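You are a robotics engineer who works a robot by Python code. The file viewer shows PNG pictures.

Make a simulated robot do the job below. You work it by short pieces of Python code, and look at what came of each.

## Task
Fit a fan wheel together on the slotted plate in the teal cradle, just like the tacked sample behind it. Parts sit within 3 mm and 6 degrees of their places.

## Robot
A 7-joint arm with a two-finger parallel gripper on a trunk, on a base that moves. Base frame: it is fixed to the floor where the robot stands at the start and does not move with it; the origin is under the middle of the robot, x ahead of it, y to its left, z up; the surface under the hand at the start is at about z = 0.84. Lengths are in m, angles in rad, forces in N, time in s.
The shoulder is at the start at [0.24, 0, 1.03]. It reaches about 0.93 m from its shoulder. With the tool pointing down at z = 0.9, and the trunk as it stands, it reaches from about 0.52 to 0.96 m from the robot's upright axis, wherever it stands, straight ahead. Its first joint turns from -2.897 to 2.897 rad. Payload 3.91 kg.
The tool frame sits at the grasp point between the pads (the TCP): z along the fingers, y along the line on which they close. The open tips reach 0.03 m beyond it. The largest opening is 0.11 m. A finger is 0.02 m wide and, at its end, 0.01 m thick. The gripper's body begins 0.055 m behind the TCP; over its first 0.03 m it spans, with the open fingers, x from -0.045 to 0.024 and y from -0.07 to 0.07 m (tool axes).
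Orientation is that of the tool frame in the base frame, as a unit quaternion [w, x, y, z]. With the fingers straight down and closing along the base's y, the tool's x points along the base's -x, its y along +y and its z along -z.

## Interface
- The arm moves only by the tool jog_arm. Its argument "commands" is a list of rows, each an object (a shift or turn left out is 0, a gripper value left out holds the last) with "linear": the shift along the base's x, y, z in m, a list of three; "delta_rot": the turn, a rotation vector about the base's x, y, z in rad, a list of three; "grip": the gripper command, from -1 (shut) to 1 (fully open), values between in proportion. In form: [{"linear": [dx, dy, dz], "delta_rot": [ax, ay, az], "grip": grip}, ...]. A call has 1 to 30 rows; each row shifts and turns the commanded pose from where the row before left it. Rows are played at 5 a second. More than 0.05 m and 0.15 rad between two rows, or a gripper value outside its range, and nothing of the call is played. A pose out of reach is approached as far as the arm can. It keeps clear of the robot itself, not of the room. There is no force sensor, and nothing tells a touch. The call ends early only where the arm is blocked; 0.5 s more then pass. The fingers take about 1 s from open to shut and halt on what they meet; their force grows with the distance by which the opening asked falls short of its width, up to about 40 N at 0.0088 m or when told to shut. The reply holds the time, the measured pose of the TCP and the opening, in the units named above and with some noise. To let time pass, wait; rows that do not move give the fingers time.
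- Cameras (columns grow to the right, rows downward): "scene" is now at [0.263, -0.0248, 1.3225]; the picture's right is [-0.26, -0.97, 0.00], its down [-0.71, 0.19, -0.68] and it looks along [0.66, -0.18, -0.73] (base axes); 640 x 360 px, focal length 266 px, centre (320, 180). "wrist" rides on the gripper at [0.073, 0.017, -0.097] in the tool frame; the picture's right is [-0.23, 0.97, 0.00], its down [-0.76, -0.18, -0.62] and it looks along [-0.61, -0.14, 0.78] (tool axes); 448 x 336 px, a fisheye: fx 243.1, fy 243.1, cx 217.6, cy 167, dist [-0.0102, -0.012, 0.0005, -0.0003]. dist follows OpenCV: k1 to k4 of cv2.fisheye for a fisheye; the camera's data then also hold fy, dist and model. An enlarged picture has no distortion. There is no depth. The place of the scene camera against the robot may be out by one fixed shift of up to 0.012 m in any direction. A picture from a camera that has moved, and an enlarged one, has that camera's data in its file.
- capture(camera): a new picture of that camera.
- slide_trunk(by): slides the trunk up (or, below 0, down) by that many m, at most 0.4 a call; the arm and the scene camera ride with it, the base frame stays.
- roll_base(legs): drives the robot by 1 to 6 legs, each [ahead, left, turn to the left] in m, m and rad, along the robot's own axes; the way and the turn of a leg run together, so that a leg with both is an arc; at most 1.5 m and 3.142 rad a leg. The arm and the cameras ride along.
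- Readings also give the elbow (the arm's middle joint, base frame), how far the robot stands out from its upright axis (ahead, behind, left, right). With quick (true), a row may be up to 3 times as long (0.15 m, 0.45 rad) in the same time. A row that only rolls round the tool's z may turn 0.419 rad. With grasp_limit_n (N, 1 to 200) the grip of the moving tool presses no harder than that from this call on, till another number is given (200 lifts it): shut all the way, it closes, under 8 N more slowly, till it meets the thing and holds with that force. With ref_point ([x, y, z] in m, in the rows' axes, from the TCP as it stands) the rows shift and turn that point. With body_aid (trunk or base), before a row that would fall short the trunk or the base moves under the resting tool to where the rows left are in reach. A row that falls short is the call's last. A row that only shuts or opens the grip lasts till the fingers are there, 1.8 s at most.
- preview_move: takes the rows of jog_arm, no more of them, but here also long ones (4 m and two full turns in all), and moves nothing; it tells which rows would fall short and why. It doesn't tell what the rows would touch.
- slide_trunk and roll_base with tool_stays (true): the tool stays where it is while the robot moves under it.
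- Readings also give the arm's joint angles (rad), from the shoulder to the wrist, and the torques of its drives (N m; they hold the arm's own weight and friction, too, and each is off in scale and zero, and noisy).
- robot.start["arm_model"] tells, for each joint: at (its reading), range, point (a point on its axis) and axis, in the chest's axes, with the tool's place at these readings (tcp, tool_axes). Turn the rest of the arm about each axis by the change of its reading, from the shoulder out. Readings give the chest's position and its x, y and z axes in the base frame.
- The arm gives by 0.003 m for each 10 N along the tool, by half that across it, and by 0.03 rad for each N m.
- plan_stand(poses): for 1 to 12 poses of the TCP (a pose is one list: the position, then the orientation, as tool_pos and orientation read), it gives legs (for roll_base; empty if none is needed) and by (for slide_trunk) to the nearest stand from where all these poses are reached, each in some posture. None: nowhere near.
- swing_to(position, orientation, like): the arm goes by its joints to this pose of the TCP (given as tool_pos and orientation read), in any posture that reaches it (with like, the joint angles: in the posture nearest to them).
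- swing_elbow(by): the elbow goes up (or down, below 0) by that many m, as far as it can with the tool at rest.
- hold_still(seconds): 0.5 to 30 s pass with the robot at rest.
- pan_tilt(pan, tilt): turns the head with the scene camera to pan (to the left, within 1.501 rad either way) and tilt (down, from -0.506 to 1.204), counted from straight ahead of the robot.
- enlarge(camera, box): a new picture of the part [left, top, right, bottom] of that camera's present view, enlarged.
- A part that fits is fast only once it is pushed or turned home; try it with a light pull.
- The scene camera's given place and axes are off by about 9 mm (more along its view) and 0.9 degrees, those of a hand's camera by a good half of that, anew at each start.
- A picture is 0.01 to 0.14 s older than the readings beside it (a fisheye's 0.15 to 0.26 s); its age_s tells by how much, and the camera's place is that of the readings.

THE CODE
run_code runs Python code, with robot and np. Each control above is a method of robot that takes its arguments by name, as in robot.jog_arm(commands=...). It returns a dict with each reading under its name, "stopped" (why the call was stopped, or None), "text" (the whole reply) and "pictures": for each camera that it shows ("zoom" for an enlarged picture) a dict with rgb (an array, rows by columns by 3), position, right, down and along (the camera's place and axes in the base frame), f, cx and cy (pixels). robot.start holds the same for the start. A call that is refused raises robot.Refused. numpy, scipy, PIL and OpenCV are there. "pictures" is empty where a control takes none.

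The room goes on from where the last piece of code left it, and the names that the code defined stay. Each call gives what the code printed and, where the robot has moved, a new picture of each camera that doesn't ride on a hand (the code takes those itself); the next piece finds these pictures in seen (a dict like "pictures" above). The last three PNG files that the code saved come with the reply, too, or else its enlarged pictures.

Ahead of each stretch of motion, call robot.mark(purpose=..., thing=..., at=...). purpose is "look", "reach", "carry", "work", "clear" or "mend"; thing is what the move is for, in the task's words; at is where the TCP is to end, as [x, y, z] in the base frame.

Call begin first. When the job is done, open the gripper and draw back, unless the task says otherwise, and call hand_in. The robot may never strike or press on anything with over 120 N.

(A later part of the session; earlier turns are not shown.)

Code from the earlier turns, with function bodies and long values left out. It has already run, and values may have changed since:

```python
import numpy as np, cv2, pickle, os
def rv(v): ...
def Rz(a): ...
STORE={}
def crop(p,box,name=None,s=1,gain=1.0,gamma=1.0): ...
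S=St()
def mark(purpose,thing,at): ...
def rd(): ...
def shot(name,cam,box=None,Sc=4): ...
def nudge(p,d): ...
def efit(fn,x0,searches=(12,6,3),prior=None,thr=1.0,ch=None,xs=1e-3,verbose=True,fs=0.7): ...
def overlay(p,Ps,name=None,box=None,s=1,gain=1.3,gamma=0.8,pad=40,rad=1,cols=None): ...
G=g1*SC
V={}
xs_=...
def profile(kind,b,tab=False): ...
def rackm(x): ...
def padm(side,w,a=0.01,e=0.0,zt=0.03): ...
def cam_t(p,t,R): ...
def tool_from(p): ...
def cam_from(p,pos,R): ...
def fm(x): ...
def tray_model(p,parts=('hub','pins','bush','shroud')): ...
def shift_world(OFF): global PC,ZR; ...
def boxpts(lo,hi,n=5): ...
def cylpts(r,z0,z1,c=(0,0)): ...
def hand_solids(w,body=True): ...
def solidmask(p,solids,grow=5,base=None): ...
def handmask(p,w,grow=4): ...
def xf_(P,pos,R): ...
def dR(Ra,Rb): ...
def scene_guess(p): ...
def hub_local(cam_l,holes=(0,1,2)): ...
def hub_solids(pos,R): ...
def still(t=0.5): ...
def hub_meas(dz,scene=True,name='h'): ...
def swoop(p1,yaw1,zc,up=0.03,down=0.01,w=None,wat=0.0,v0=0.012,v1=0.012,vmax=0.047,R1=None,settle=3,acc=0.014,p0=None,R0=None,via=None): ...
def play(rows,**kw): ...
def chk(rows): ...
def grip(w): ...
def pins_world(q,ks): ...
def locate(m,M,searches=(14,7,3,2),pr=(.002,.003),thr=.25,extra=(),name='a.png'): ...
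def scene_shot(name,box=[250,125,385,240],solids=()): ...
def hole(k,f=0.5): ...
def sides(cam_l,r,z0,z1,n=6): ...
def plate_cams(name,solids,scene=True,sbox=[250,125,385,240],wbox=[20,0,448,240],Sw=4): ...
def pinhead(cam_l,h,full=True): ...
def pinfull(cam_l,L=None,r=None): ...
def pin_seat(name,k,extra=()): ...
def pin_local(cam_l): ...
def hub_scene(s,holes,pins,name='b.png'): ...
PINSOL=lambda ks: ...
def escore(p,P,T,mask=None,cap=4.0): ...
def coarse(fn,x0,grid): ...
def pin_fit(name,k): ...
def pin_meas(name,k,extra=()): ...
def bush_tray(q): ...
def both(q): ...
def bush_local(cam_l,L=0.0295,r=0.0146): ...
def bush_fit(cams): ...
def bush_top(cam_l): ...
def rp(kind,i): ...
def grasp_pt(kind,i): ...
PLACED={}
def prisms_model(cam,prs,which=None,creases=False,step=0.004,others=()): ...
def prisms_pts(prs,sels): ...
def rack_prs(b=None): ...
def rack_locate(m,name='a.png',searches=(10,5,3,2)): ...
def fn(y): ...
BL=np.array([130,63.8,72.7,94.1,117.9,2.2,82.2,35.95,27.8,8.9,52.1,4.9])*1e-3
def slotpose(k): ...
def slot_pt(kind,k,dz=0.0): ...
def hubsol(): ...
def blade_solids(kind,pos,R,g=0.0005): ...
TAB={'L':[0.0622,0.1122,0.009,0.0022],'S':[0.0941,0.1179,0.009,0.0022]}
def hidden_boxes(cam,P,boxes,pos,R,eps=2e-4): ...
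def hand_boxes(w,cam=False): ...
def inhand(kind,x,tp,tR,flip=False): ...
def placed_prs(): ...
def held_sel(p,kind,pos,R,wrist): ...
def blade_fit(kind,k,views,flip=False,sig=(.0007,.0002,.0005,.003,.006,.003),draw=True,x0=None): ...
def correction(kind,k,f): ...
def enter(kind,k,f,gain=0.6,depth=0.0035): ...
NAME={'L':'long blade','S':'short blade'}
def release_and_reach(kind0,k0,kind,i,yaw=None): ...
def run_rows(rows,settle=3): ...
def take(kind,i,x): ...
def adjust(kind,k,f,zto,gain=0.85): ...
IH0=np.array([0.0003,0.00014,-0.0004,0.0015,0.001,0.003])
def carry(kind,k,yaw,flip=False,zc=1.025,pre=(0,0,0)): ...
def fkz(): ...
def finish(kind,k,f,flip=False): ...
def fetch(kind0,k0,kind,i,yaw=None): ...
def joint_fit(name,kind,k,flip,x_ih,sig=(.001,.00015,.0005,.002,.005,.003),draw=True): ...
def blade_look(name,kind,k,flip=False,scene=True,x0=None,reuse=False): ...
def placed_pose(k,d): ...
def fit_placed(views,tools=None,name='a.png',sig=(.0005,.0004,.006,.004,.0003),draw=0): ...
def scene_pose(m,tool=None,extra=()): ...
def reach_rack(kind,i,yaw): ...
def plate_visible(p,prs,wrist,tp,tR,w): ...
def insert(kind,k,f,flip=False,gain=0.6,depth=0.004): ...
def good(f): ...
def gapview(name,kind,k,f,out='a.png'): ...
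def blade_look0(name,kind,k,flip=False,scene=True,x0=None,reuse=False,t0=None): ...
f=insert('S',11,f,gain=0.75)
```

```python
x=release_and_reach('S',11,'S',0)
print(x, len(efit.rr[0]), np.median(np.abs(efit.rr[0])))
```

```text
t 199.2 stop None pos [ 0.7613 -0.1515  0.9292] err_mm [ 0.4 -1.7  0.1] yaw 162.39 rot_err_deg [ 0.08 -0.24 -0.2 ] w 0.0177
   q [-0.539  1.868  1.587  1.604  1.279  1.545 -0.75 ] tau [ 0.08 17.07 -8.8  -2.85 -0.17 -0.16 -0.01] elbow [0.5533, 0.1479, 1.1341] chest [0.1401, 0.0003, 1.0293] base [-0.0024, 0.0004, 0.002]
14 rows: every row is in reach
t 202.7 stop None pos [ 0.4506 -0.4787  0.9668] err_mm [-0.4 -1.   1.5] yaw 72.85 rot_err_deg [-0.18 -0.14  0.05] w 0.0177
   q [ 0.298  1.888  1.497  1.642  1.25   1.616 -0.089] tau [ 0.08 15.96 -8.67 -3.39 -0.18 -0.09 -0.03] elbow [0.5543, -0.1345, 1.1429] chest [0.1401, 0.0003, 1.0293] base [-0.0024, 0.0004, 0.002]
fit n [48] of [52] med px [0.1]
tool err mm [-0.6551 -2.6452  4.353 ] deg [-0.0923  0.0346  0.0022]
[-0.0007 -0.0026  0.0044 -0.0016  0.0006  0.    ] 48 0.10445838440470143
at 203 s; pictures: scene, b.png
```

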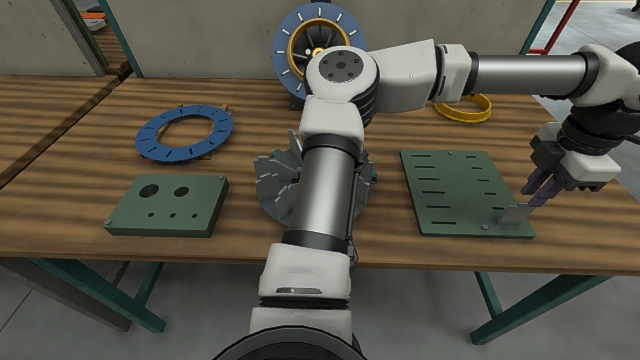

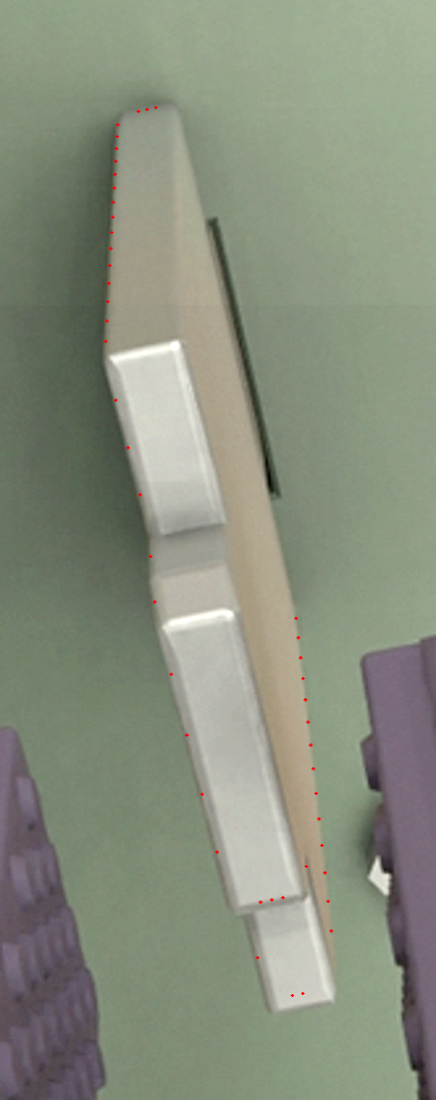

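```python
take('S',0,np.array([-0.0003,-0.0006,0.0005,0,0,0])); assert 0.003<S.w<0.0065
rows=swoop(slot_pt('S',1,0.0145),222.85,1.025,up=0.08,down=0.072,v0=0.01,v1=0.007,acc=0.01,settle=0); chk(rows)
```

```text
t 204.6 stop None pos [ 0.4494 -0.4796  0.9136] err_mm [-1.4 -2.2  0.8] yaw 72.85 rot_err_deg [-0.09 -0.07  0.05] w 0.0048
   q [ 0.295  1.826  1.569  1.691  1.319  1.541 -0.113] tau [ 0.08 16.74 -8.83 -2.56 -0.16 -0.15 -0.03] elbow [0.5611, -0.1362, 1.1165] chest [0.1401, 0.0003, 1.0293] base [-0.0024, 0.0004, 0.002]
25 rows: every row is in reach
at 205 s; pictures: scene
```

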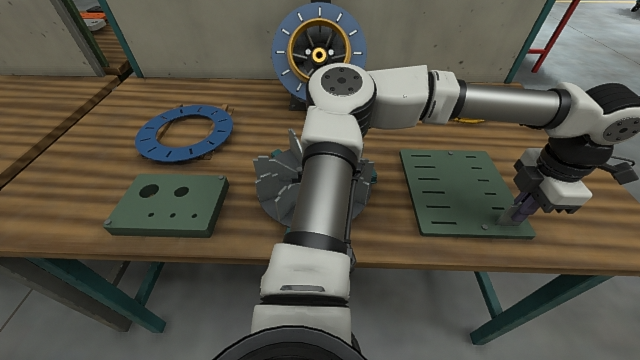

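```python
f=carry('S',1,222.8,pre=(1.2,-0.3,0))
print(good(f))
```

```text
25 rows: every row is in reach
t 210.3 stop None pos [ 0.7387 -0.0483  0.9439] err_mm [ 0.6 -1.9  1. ] yaw -137.18 rot_err_deg [ 0.26 -0.02 -0.03] w 0.0048
   q [-0.812  1.874  1.518  1.756  1.267  1.567 -1.698] tau [ 0.24 16.85 -9.41 -3.07 -0.22 -0.03  0.02] elbow [0.5014, 0.2239, 1.1393] chest [0.1402, 0.0009, 1.0311] base [-0.0024, 0.0004, 0.002]
coarse [ 2.  -0.5  1. ]
fit n [87] of [93] med px [0.33]
tool err [ 1.58 -0.96  0.23] [ 0.33 -0.32  0.27] sd [0.08 0.08 0.08]
fit n [53] of [56] med px [0.09]
fit n [78, 46] of [87, 46] med px [0.24, 0.19]
in hand [-1.4731  0.3054  0.0367] [ 0.1609 -0.4023 -0.1079] | tab ends (r,t,z) mm [[-1.58, -0.93, 5.67], [-1.58, -0.75, 5.69]] rot [ 0.19 -0.05  0.43]
fit n [76, 89, 5, 47] of [84, 94, 5, 47] med px [0.23, 0.33, 0.36, 0.23]
JOINT tool [ 1.58 -0.97  0.21] in hand [-1.49  0.3   0.02] [ 0.17 -0.38 -0.1 ] | ends [[-1.58, -0.88, 5.66], [-1.58, -0.7, 5.69]] rot [ 0.22 -0.07  0.44]
False
at 210 s; pictures: scene, a.png, b.png
```

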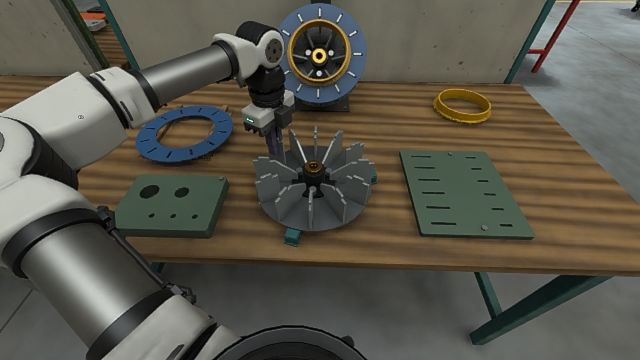

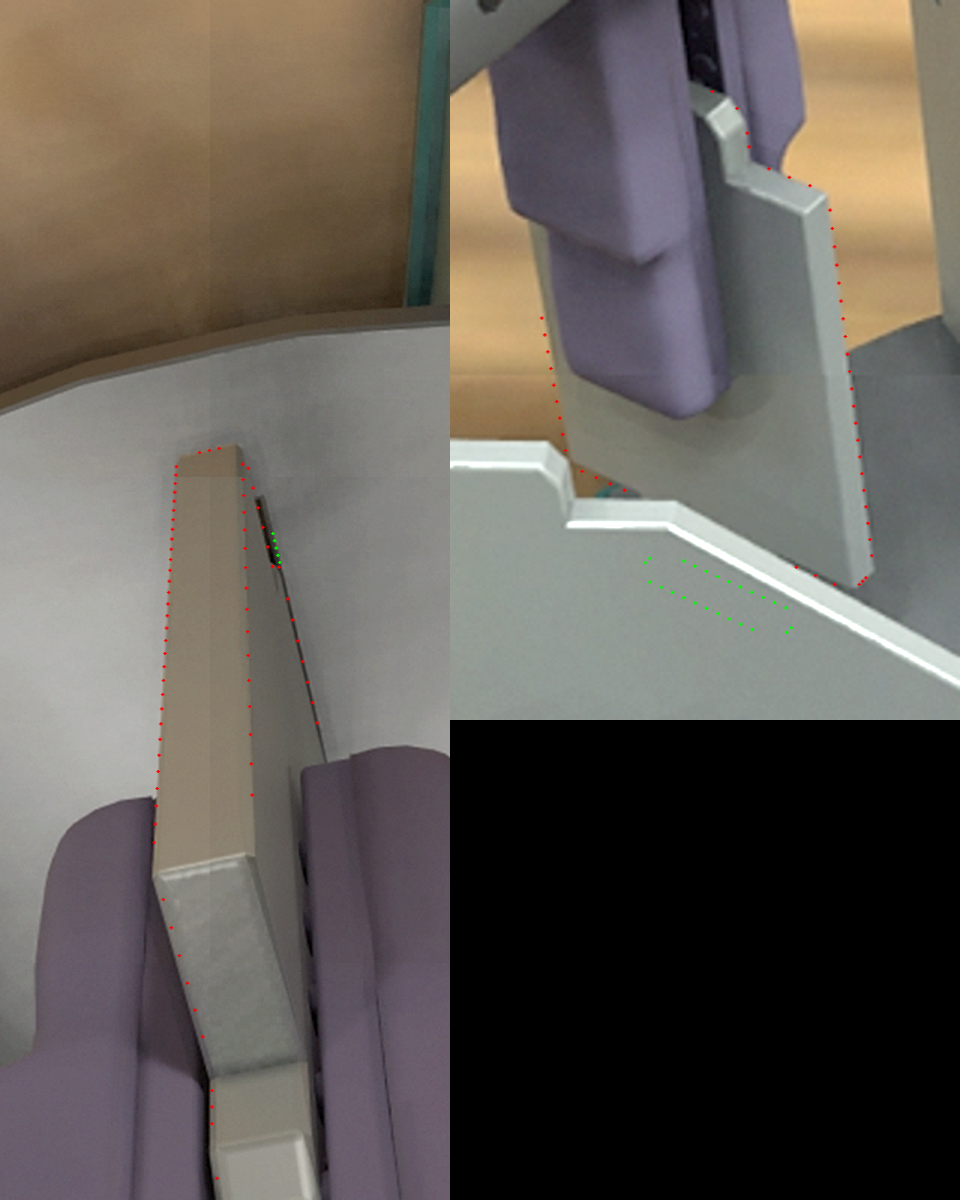

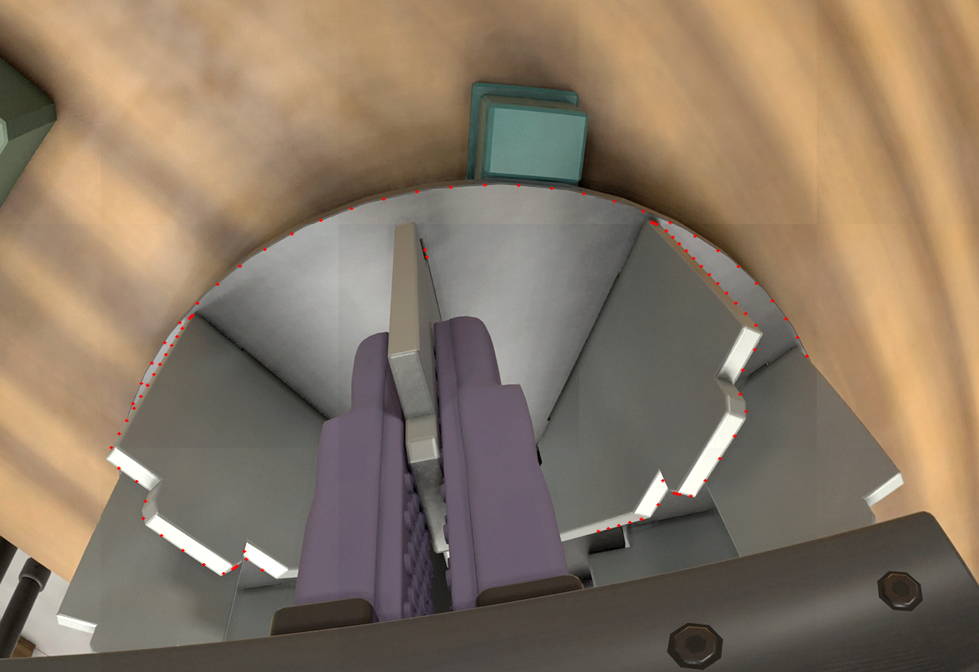

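```python
mark('carry',NAME['S'],slot_pt('S',1))
adjust('S',1,f,0.003,0.8)
f=blade_look('S1b','S',1,False,x0=f['x']); print(good(f))
gapview('S1b','S',1,f,'c.png')
```

```text
t 211.2 stop None pos [ 0.7397 -0.047   0.941 ] err_mm [ 1.1 -1.9  0.8] yaw -137.18 rot_err_deg [ 0.26 -0.02  0.32] w 0.0048
   q [-0.813  1.869  1.524  1.756  1.272  1.564 -1.696] tau [ 0.13 16.7  -9.26 -2.76 -0.18 -0.1  -0.02] elbow [0.4992, 0.2236, 1.1406] chest [0.1402, 0.0009, 1.0311] base [-0.0024, 0.0004, 0.002]
coarse [ 2. -1.  0.]
fit n [94] of [97] med px [0.33]
tool err [ 1.65 -0.9  -0.18] [ 0.39 -0.28  0.6 ] sd [0.08 0.08 0.07]
fit n [53] of [56] med px [0.07]
fit n [78, 36] of [87, 40] med px [0.15, 0.25]
in hand [-1.4454  0.2676  0.0343] [ 0.2598 -0.5474  0.063 ] | tab ends (r,t,z) mm [[-0.36, -0.01, 2.63], [-0.36, 0.09, 2.6]] rot [0.36 0.08 0.24]
fit n [76, 94, 26, 32] of [85, 97, 26, 35] med px [0.16, 0.36, 0.17, 0.27]
JOINT tool [ 1.68 -0.92 -0.19] in hand [-1.48  0.26  0.07] [ 0.25 -0.51  0.06] | ends [[-0.36, 0.05, 2.58], [-0.36, 0.16, 2.55]] rot [0.43 0.07 0.25]
True
[1.  1.1 1.2 1.3 1.4 1.5 1.6 1.7 1.8 1.9 2.  2.1 2.2 2.3 2.4 2.5 2.6 2.7 2.8 2.9 3.  3.1 3.2 3.3 3.4 3.5 3.6 3.7 3.8 3.9 4.  4.1 4.2 4.3 4.4 4.5 4.6 4.7 4.8
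 4.9]
[33. 33. 33. 34. 34. 34. 34. 33. 33. 34. 33. 25. 12.  2.  1.  5. 11. 14. 16. 26. 38. 45. 44. 43. 44. 45. 47. 47. 48. 48. 49. 49. 49. 49. 48. 49. 50. 49. 50.
 50.]
at 211 s; pictures: scene, a.png, b.png, c.png
```

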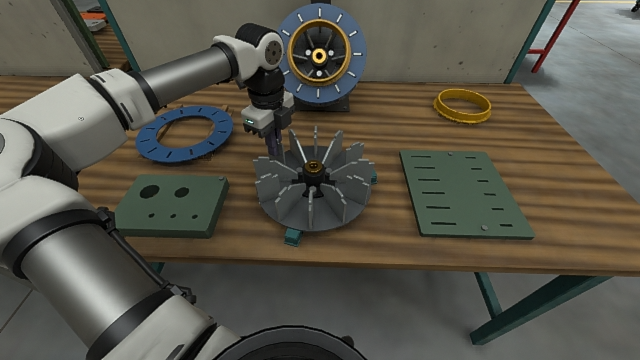

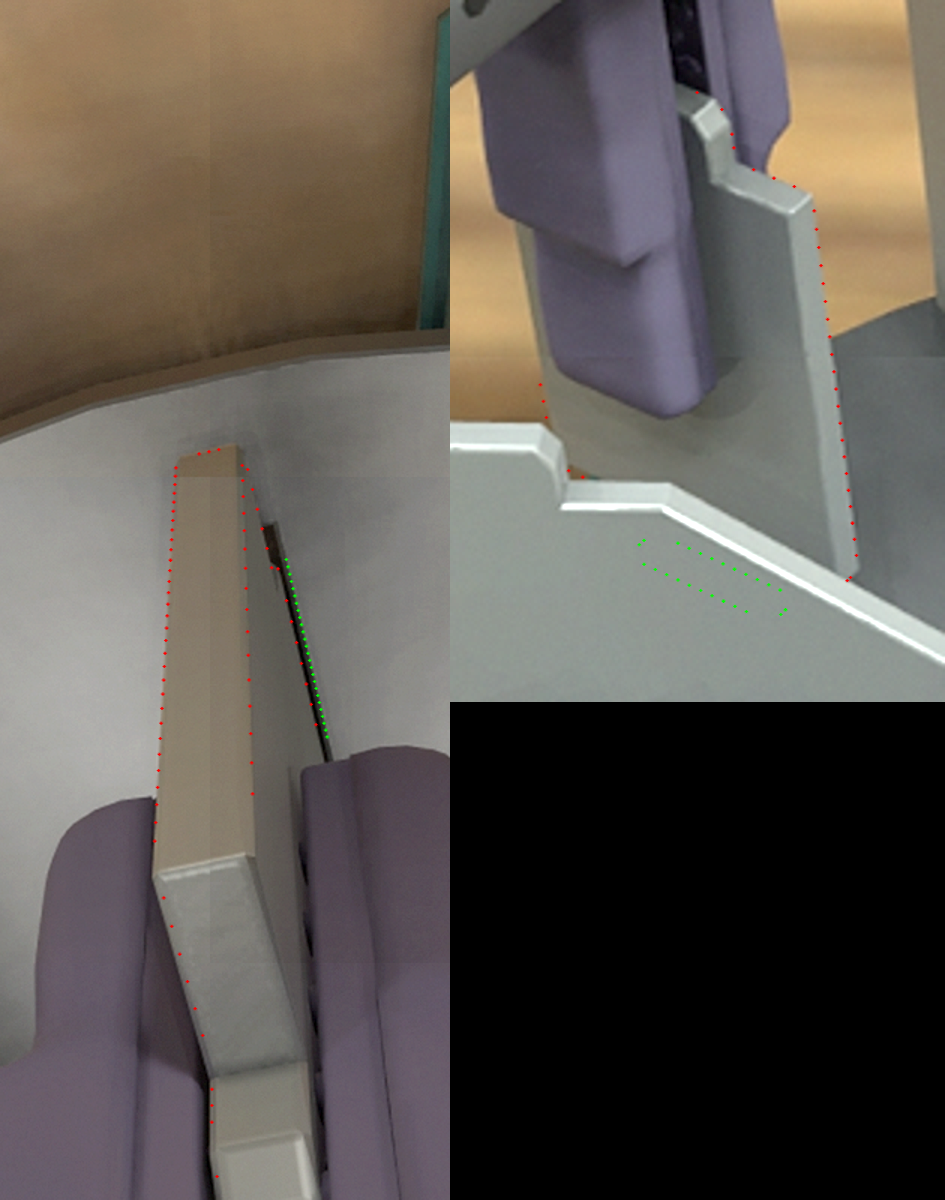

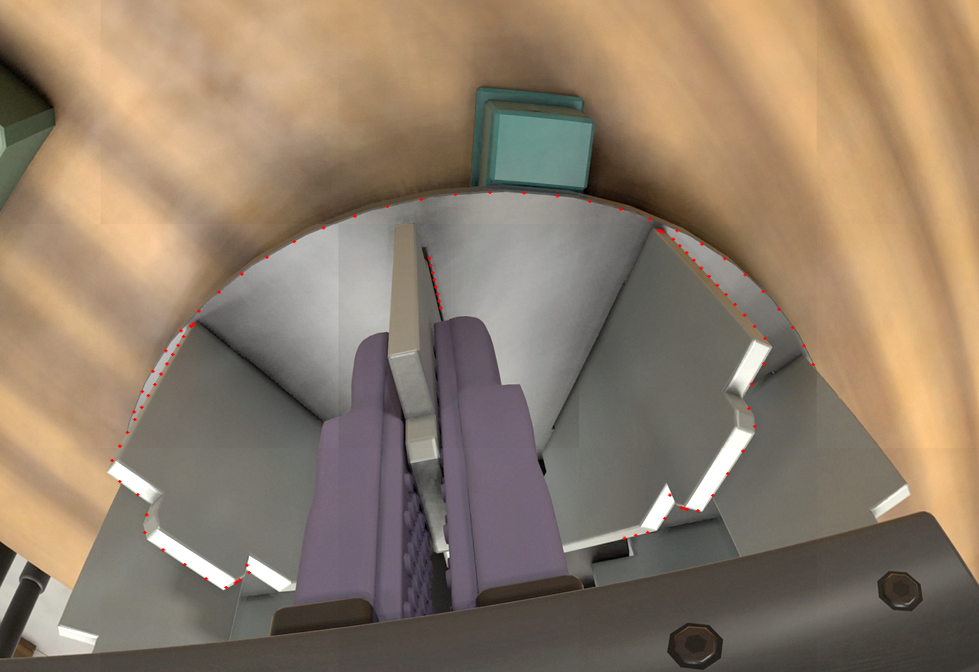

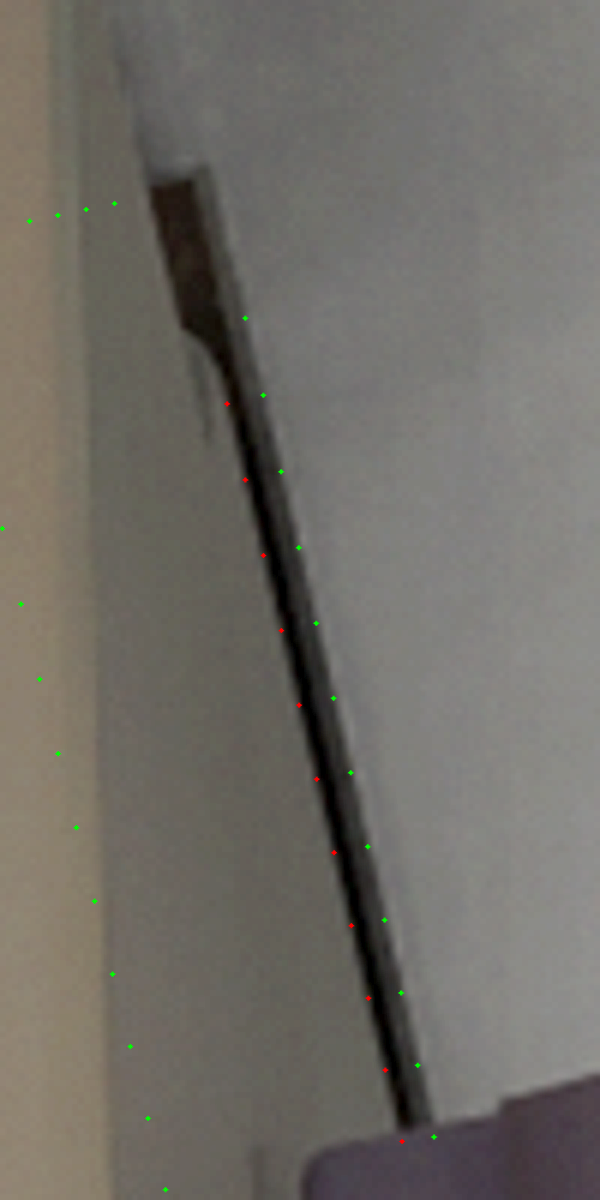

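```python
f=insert('S',1,f,gain=0.6)
print(f['ends']*1e3)
```

```text
t 212.1 stop None pos [ 0.739  -0.0469  0.935 ] err_mm [ 0.2 -1.9  1.3] yaw -137.69 rot_err_deg [ 0.36  0.02 -0.04] w 0.0048
   q [-0.813  1.862  1.534  1.761  1.281  1.555 -1.689] tau [-0.25 15.93 -9.21 -2.79 -0.14 -0.15 -0.03] elbow [0.502, 0.227, 1.1339] chest [0.1402, 0.0009, 1.0311] base [-0.0024, 0.0004, 0.002]
lag mm 0.09540305943034344
t 213.2 stop None pos [ 0.7399 -0.0459  0.9287] err_mm [ 1.1 -0.9  0. ] yaw -137.69 rot_err_deg [ 0.36  0.02 -0.04] w 0.0048
   q [-0.813  1.855  1.539  1.765  1.288  1.548 -1.691] tau [ 0.11 16.01 -9.36 -2.81 -0.11 -0.11 -0.03] elbow [0.5016, 0.227, 1.1317] chest [0.1402, 0.0009, 1.0311] base [-0.0024, 0.0004, 0.002]
coarse [ 2.  -0.5  0. ]
fit n [70] of [73] med px [0.4]
tool err [ 1.72 -0.84 -0.02] [ 0.34 -0.23  0.2 ] sd [0.08 0.09 0.08]
fit n [56] of [56] med px [0.09]
fit n [68, 29] of [78, 29] med px [0.33, 0.14]
in hand [-1.5298  0.2423  0.0892] [ 0.2927 -0.6015  0.0679] | tab ends (r,t,z) mm [[-0.27, 0.13, -8.8], [-0.27, -0.01, -8.89]] rot [ 0.39  0.2  -0.32]
fit n [67, 78, 17, 26] of [77, 79, 17, 26] med px [0.37, 0.47, 0.1, 0.17]
JOINT tool [ 1.74 -0.81 -0.02] in hand [-1.59  0.24  0.12] [ 0.27 -0.54  0.04] | ends [[-0.27, 0.26, -8.84], [-0.27, 0.17, -8.91]] rot [ 0.51  0.18 -0.21]
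[[-0.2735  0.2628 -8.8361]
 [-0.2738  0.1747 -8.9109]]
at 213 s; pictures: scene, a.png, b.png
```

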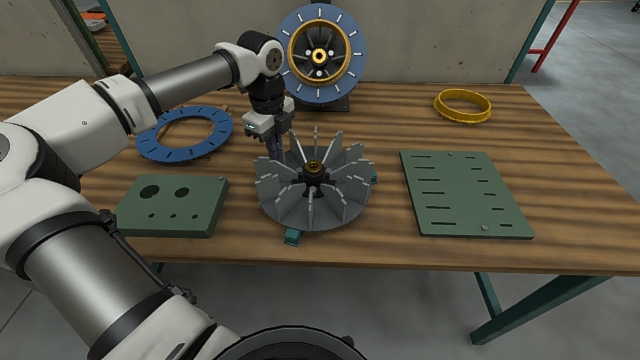

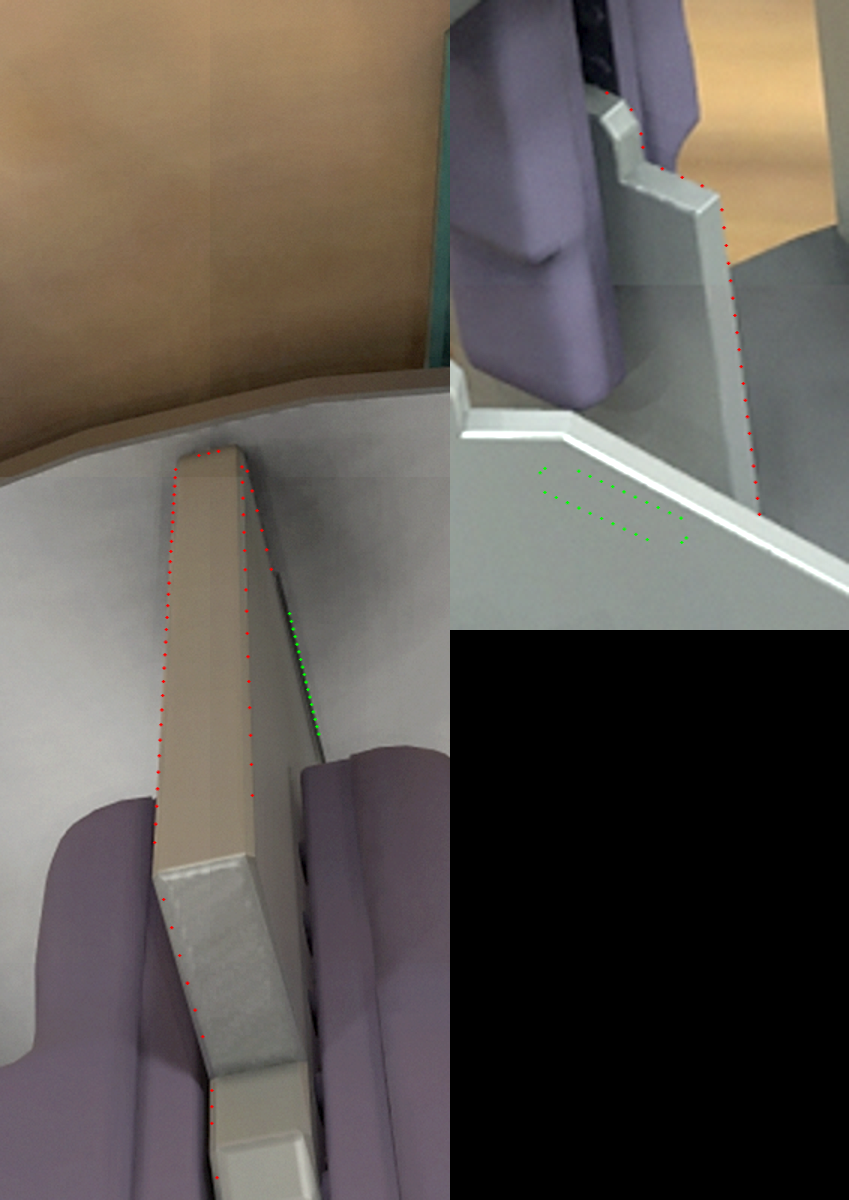

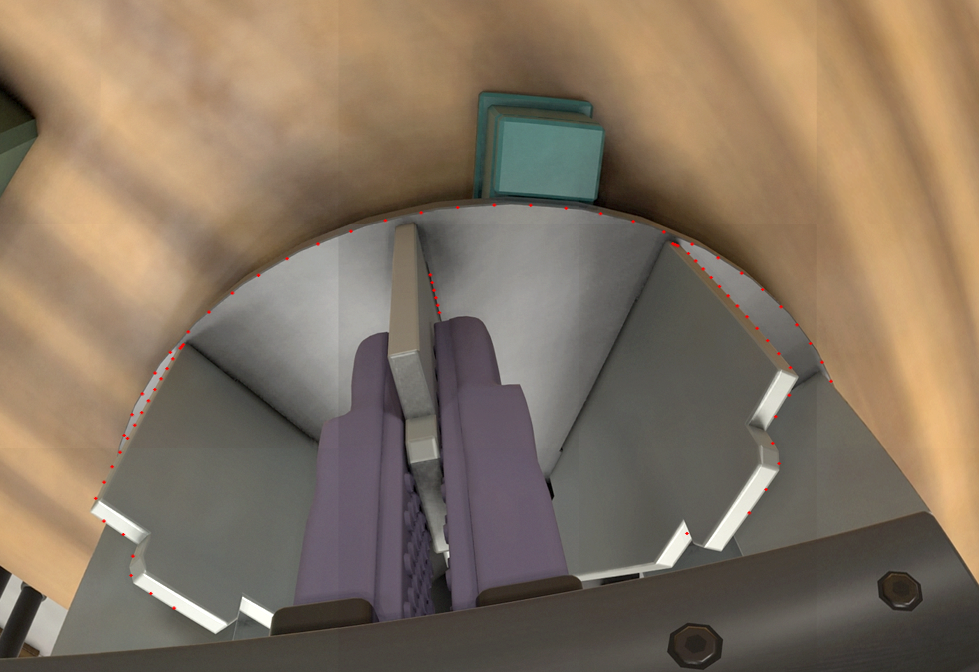

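```python
a=shot('shr1','scene',[125,92,245,172],6); crop(a,[0,0,720,480],'a.png',2,1.4,0.8)
b=shot('smp2','scene',[265,0,375,115],6); crop(b,[0,0,660,690],'b.png',1.7,1.4,0.8)
c=shot('inl1','scene',[425,80,500,130],6); crop(c,[0,0,450,300],'c.png',3,1.3,0.8)
print(xs_); print(BL,TAB,G)
```

```text
[0.9644 0.1853 0.8573 0.1867 0.0934 0.1194 0.0066 0.0802 0.1324]
[0.13   0.0638 0.0727 0.0941 0.1179 0.0022 0.0822 0.036  0.0278 0.0089 0.0521 0.0049] {'L': [0.0622, 0.1122, 0.009, 0.0022], 'S': [0.0941, 0.1179, 0.009, 0.0022]} [0.0617 0.1127 0.0938 0.1188 0.0058 0.0391 0.0052 0.0202 0.1319]
at 213 s; pictures: a.png, b.png, c.png
```

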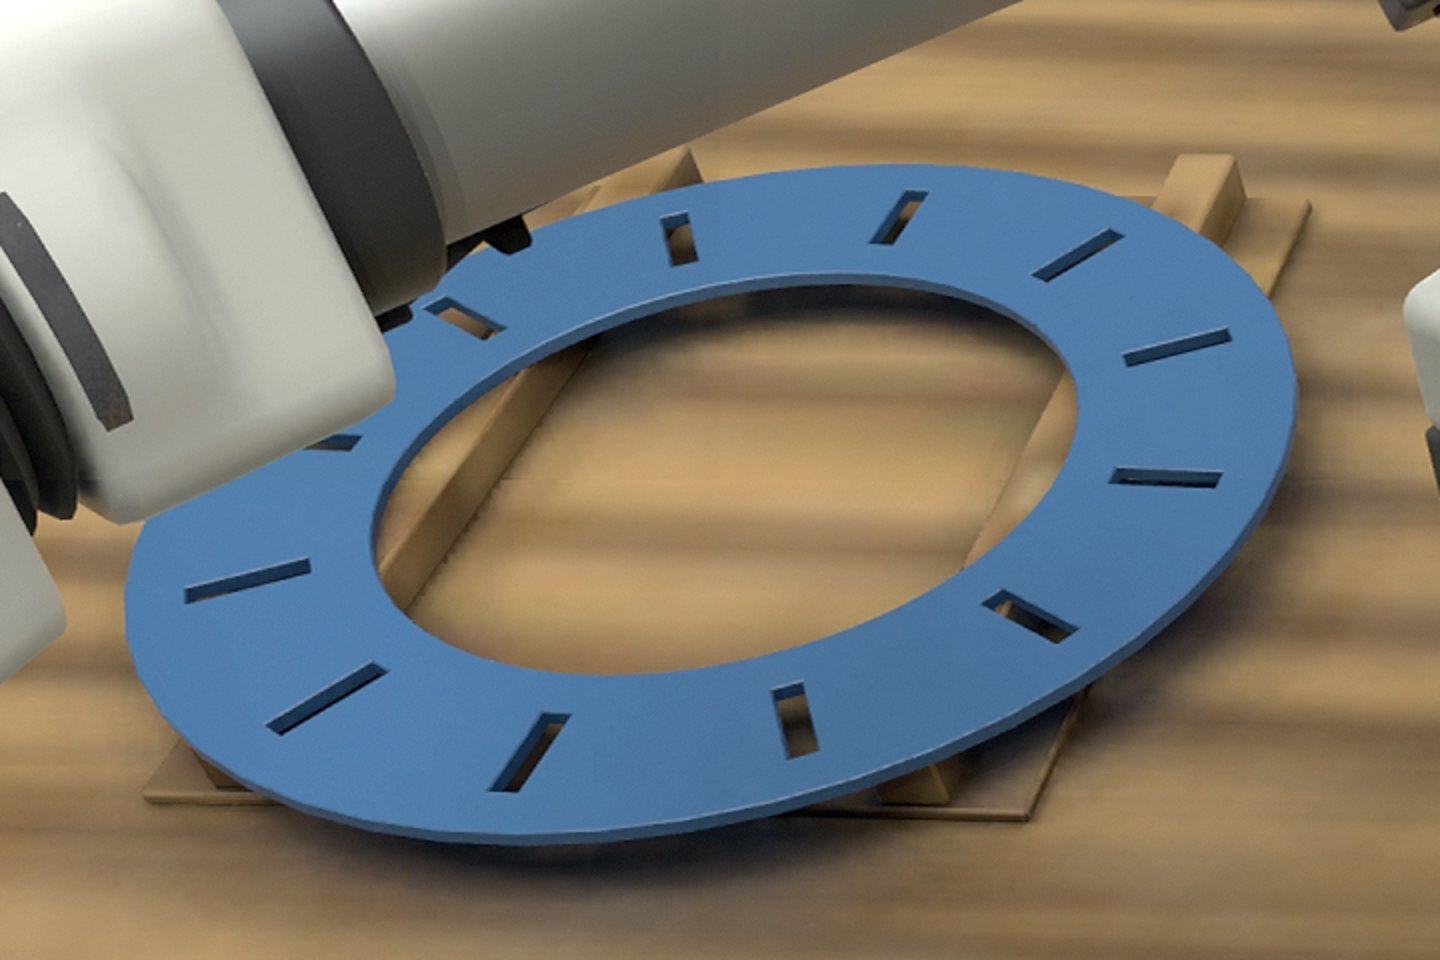

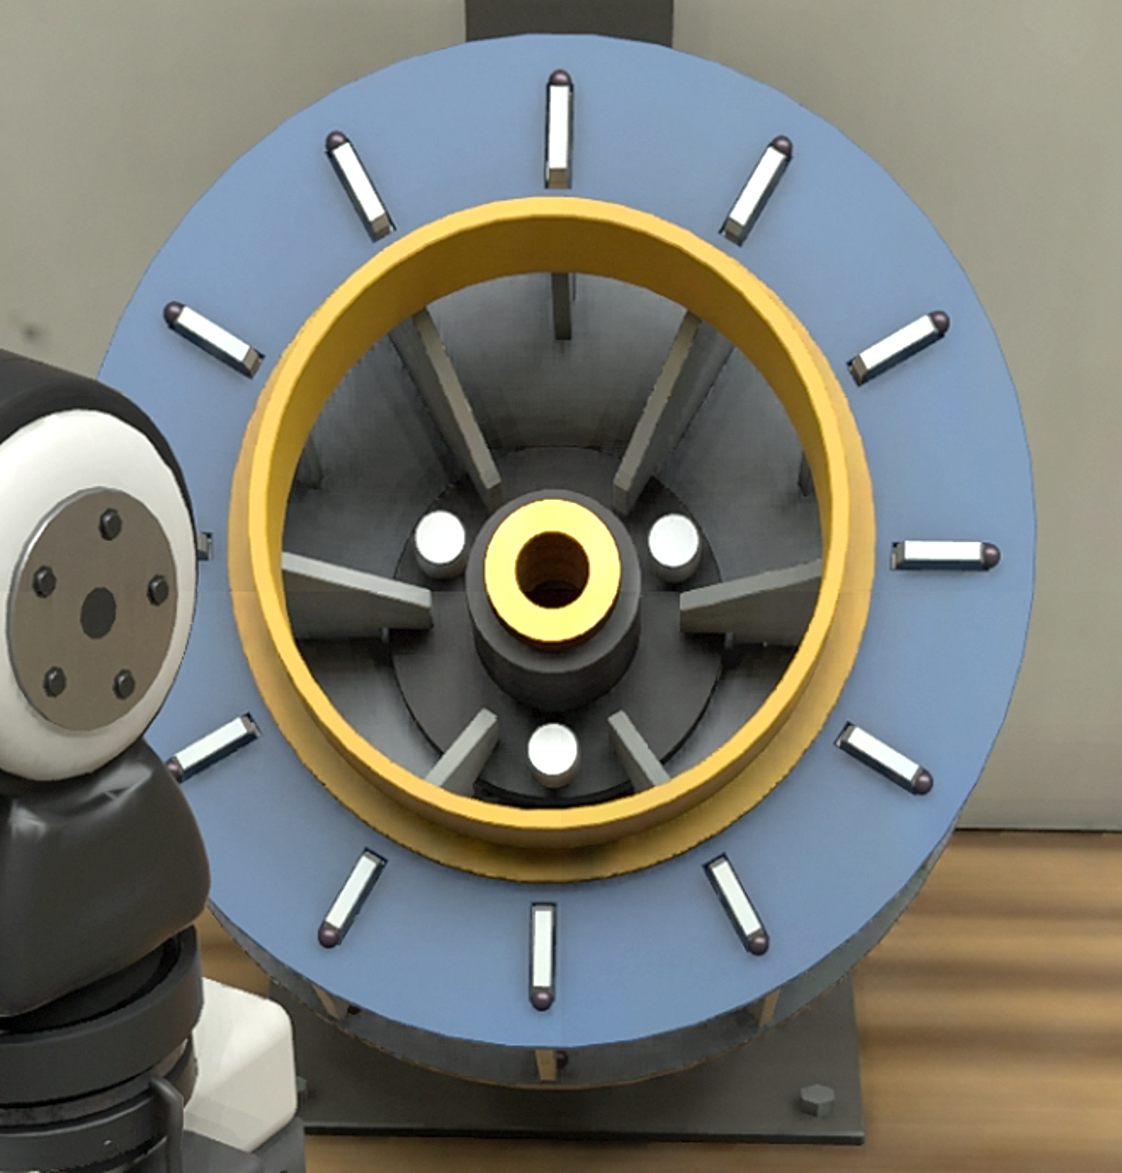

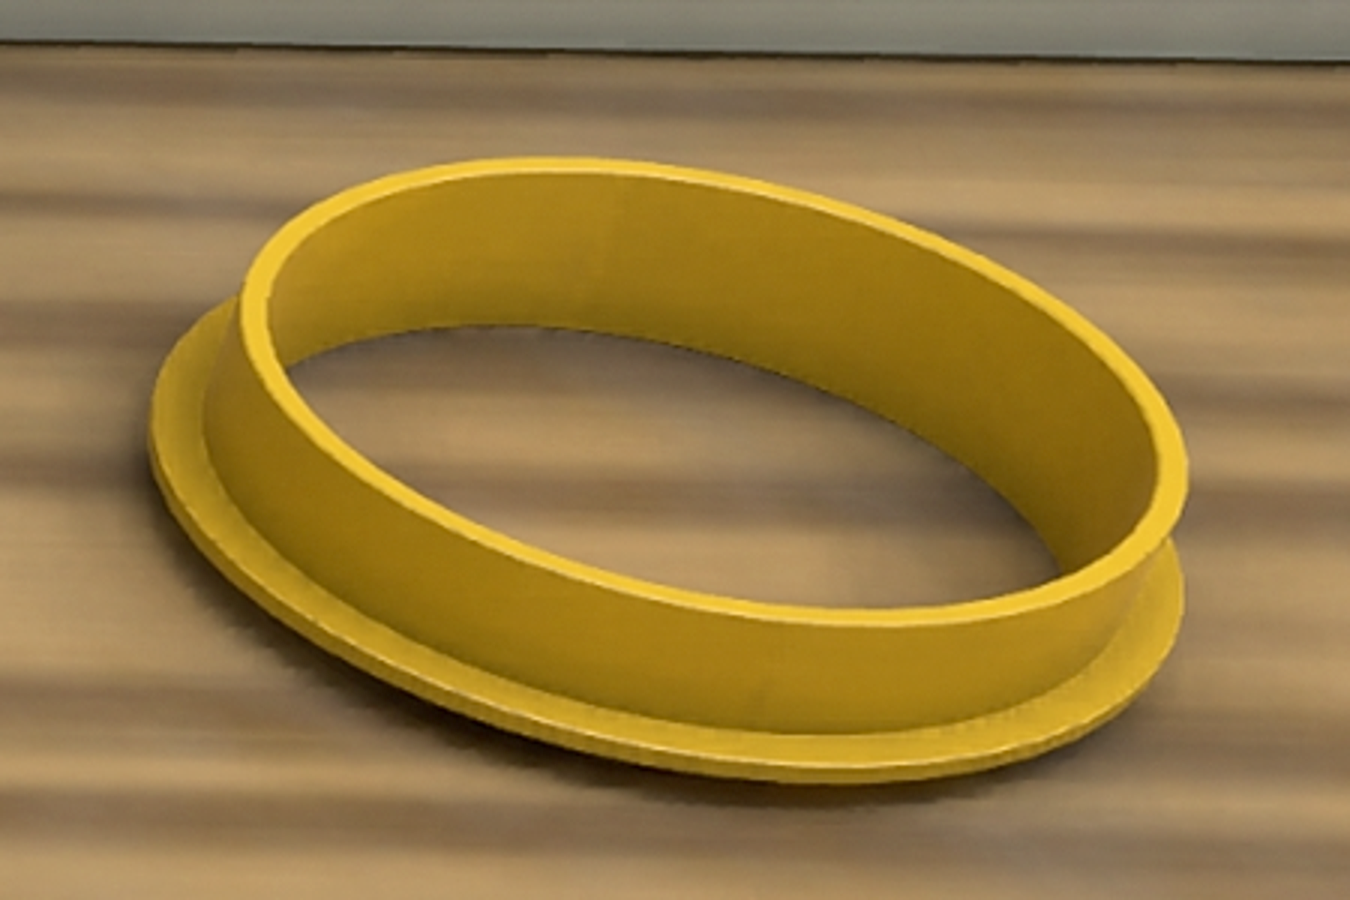

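```python
PLACED[1]=('S',slotpose(1))
SC0=xs_[:3].copy(); TH_G=np.degrees(xs_[3])+165
g=SC0+Rz(np.radians(TH_G))@[0.1063,0,0]; g[2]=0.858+0.03+0.022
print(TH_G,g)
rows=swoop(g,TH_G-90,1.0,up=0.052,down=0.01,w=0.074,wat=0.45,settle=0)
assert chk(rows)
mark('clear',NAME['S'],S.cp+[0,0,0.055]); play(grip(0.018))
mark('reach','blue cover ring',g-[0,0,0.03])
run_rows(rows)
w=shot('sh_w','wrist',None,4); s=shot('sh_s','scene',[125,92,245,172],6); p=shot('all12','scene',[245,110,390,240],6)
crop(w,[0,0,1792,1344],'a.png',0.8,1.5,0.8); crop(s,[0,0,720,480],'b.png',2,1.4,0.8); crop(p,[0,0,870,780],'c.png',1.5,1.5,0.8)
```

```text
175.69870700408967 [0.8584 0.1933 0.91  ]
20 rows: every row is in reach
t 214.0 stop None pos [ 0.7399 -0.0459  0.9287] err_mm [ 1.1 -0.9  0. ] yaw -137.69 rot_err_deg [ 0.36  0.02 -0.04] w 0.0189
   q [-0.813  1.855  1.539  1.765  1.288  1.548 -1.691] tau [ 0.01 15.97 -8.87 -2.54 -0.09 -0.09  0.  ] elbow [0.5016, 0.227, 1.1317] chest [0.1401, 0.0009, 1.0311] base [-0.0024, 0.0004, 0.002]
t 218.7 stop None pos [0.8599 0.1926 0.9102] err_mm [ 1.5 -0.7  0.2] yaw 85.7 rot_err_deg [0.01 0.16 0.01] w 0.0738
   q [-0.84   1.667  1.48   1.072  1.529  1.7    1.405] tau [-0.06 22.23 -7.73 -0.34 -0.2  -0.07 -0.04] elbow [0.5063, 0.2455, 1.0675] chest [0.1401, 0.0002, 1.0298] base [-0.0024, 0.0004, 0.002]
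at 219 s; pictures: scene, a.png, b.png, c.png
```

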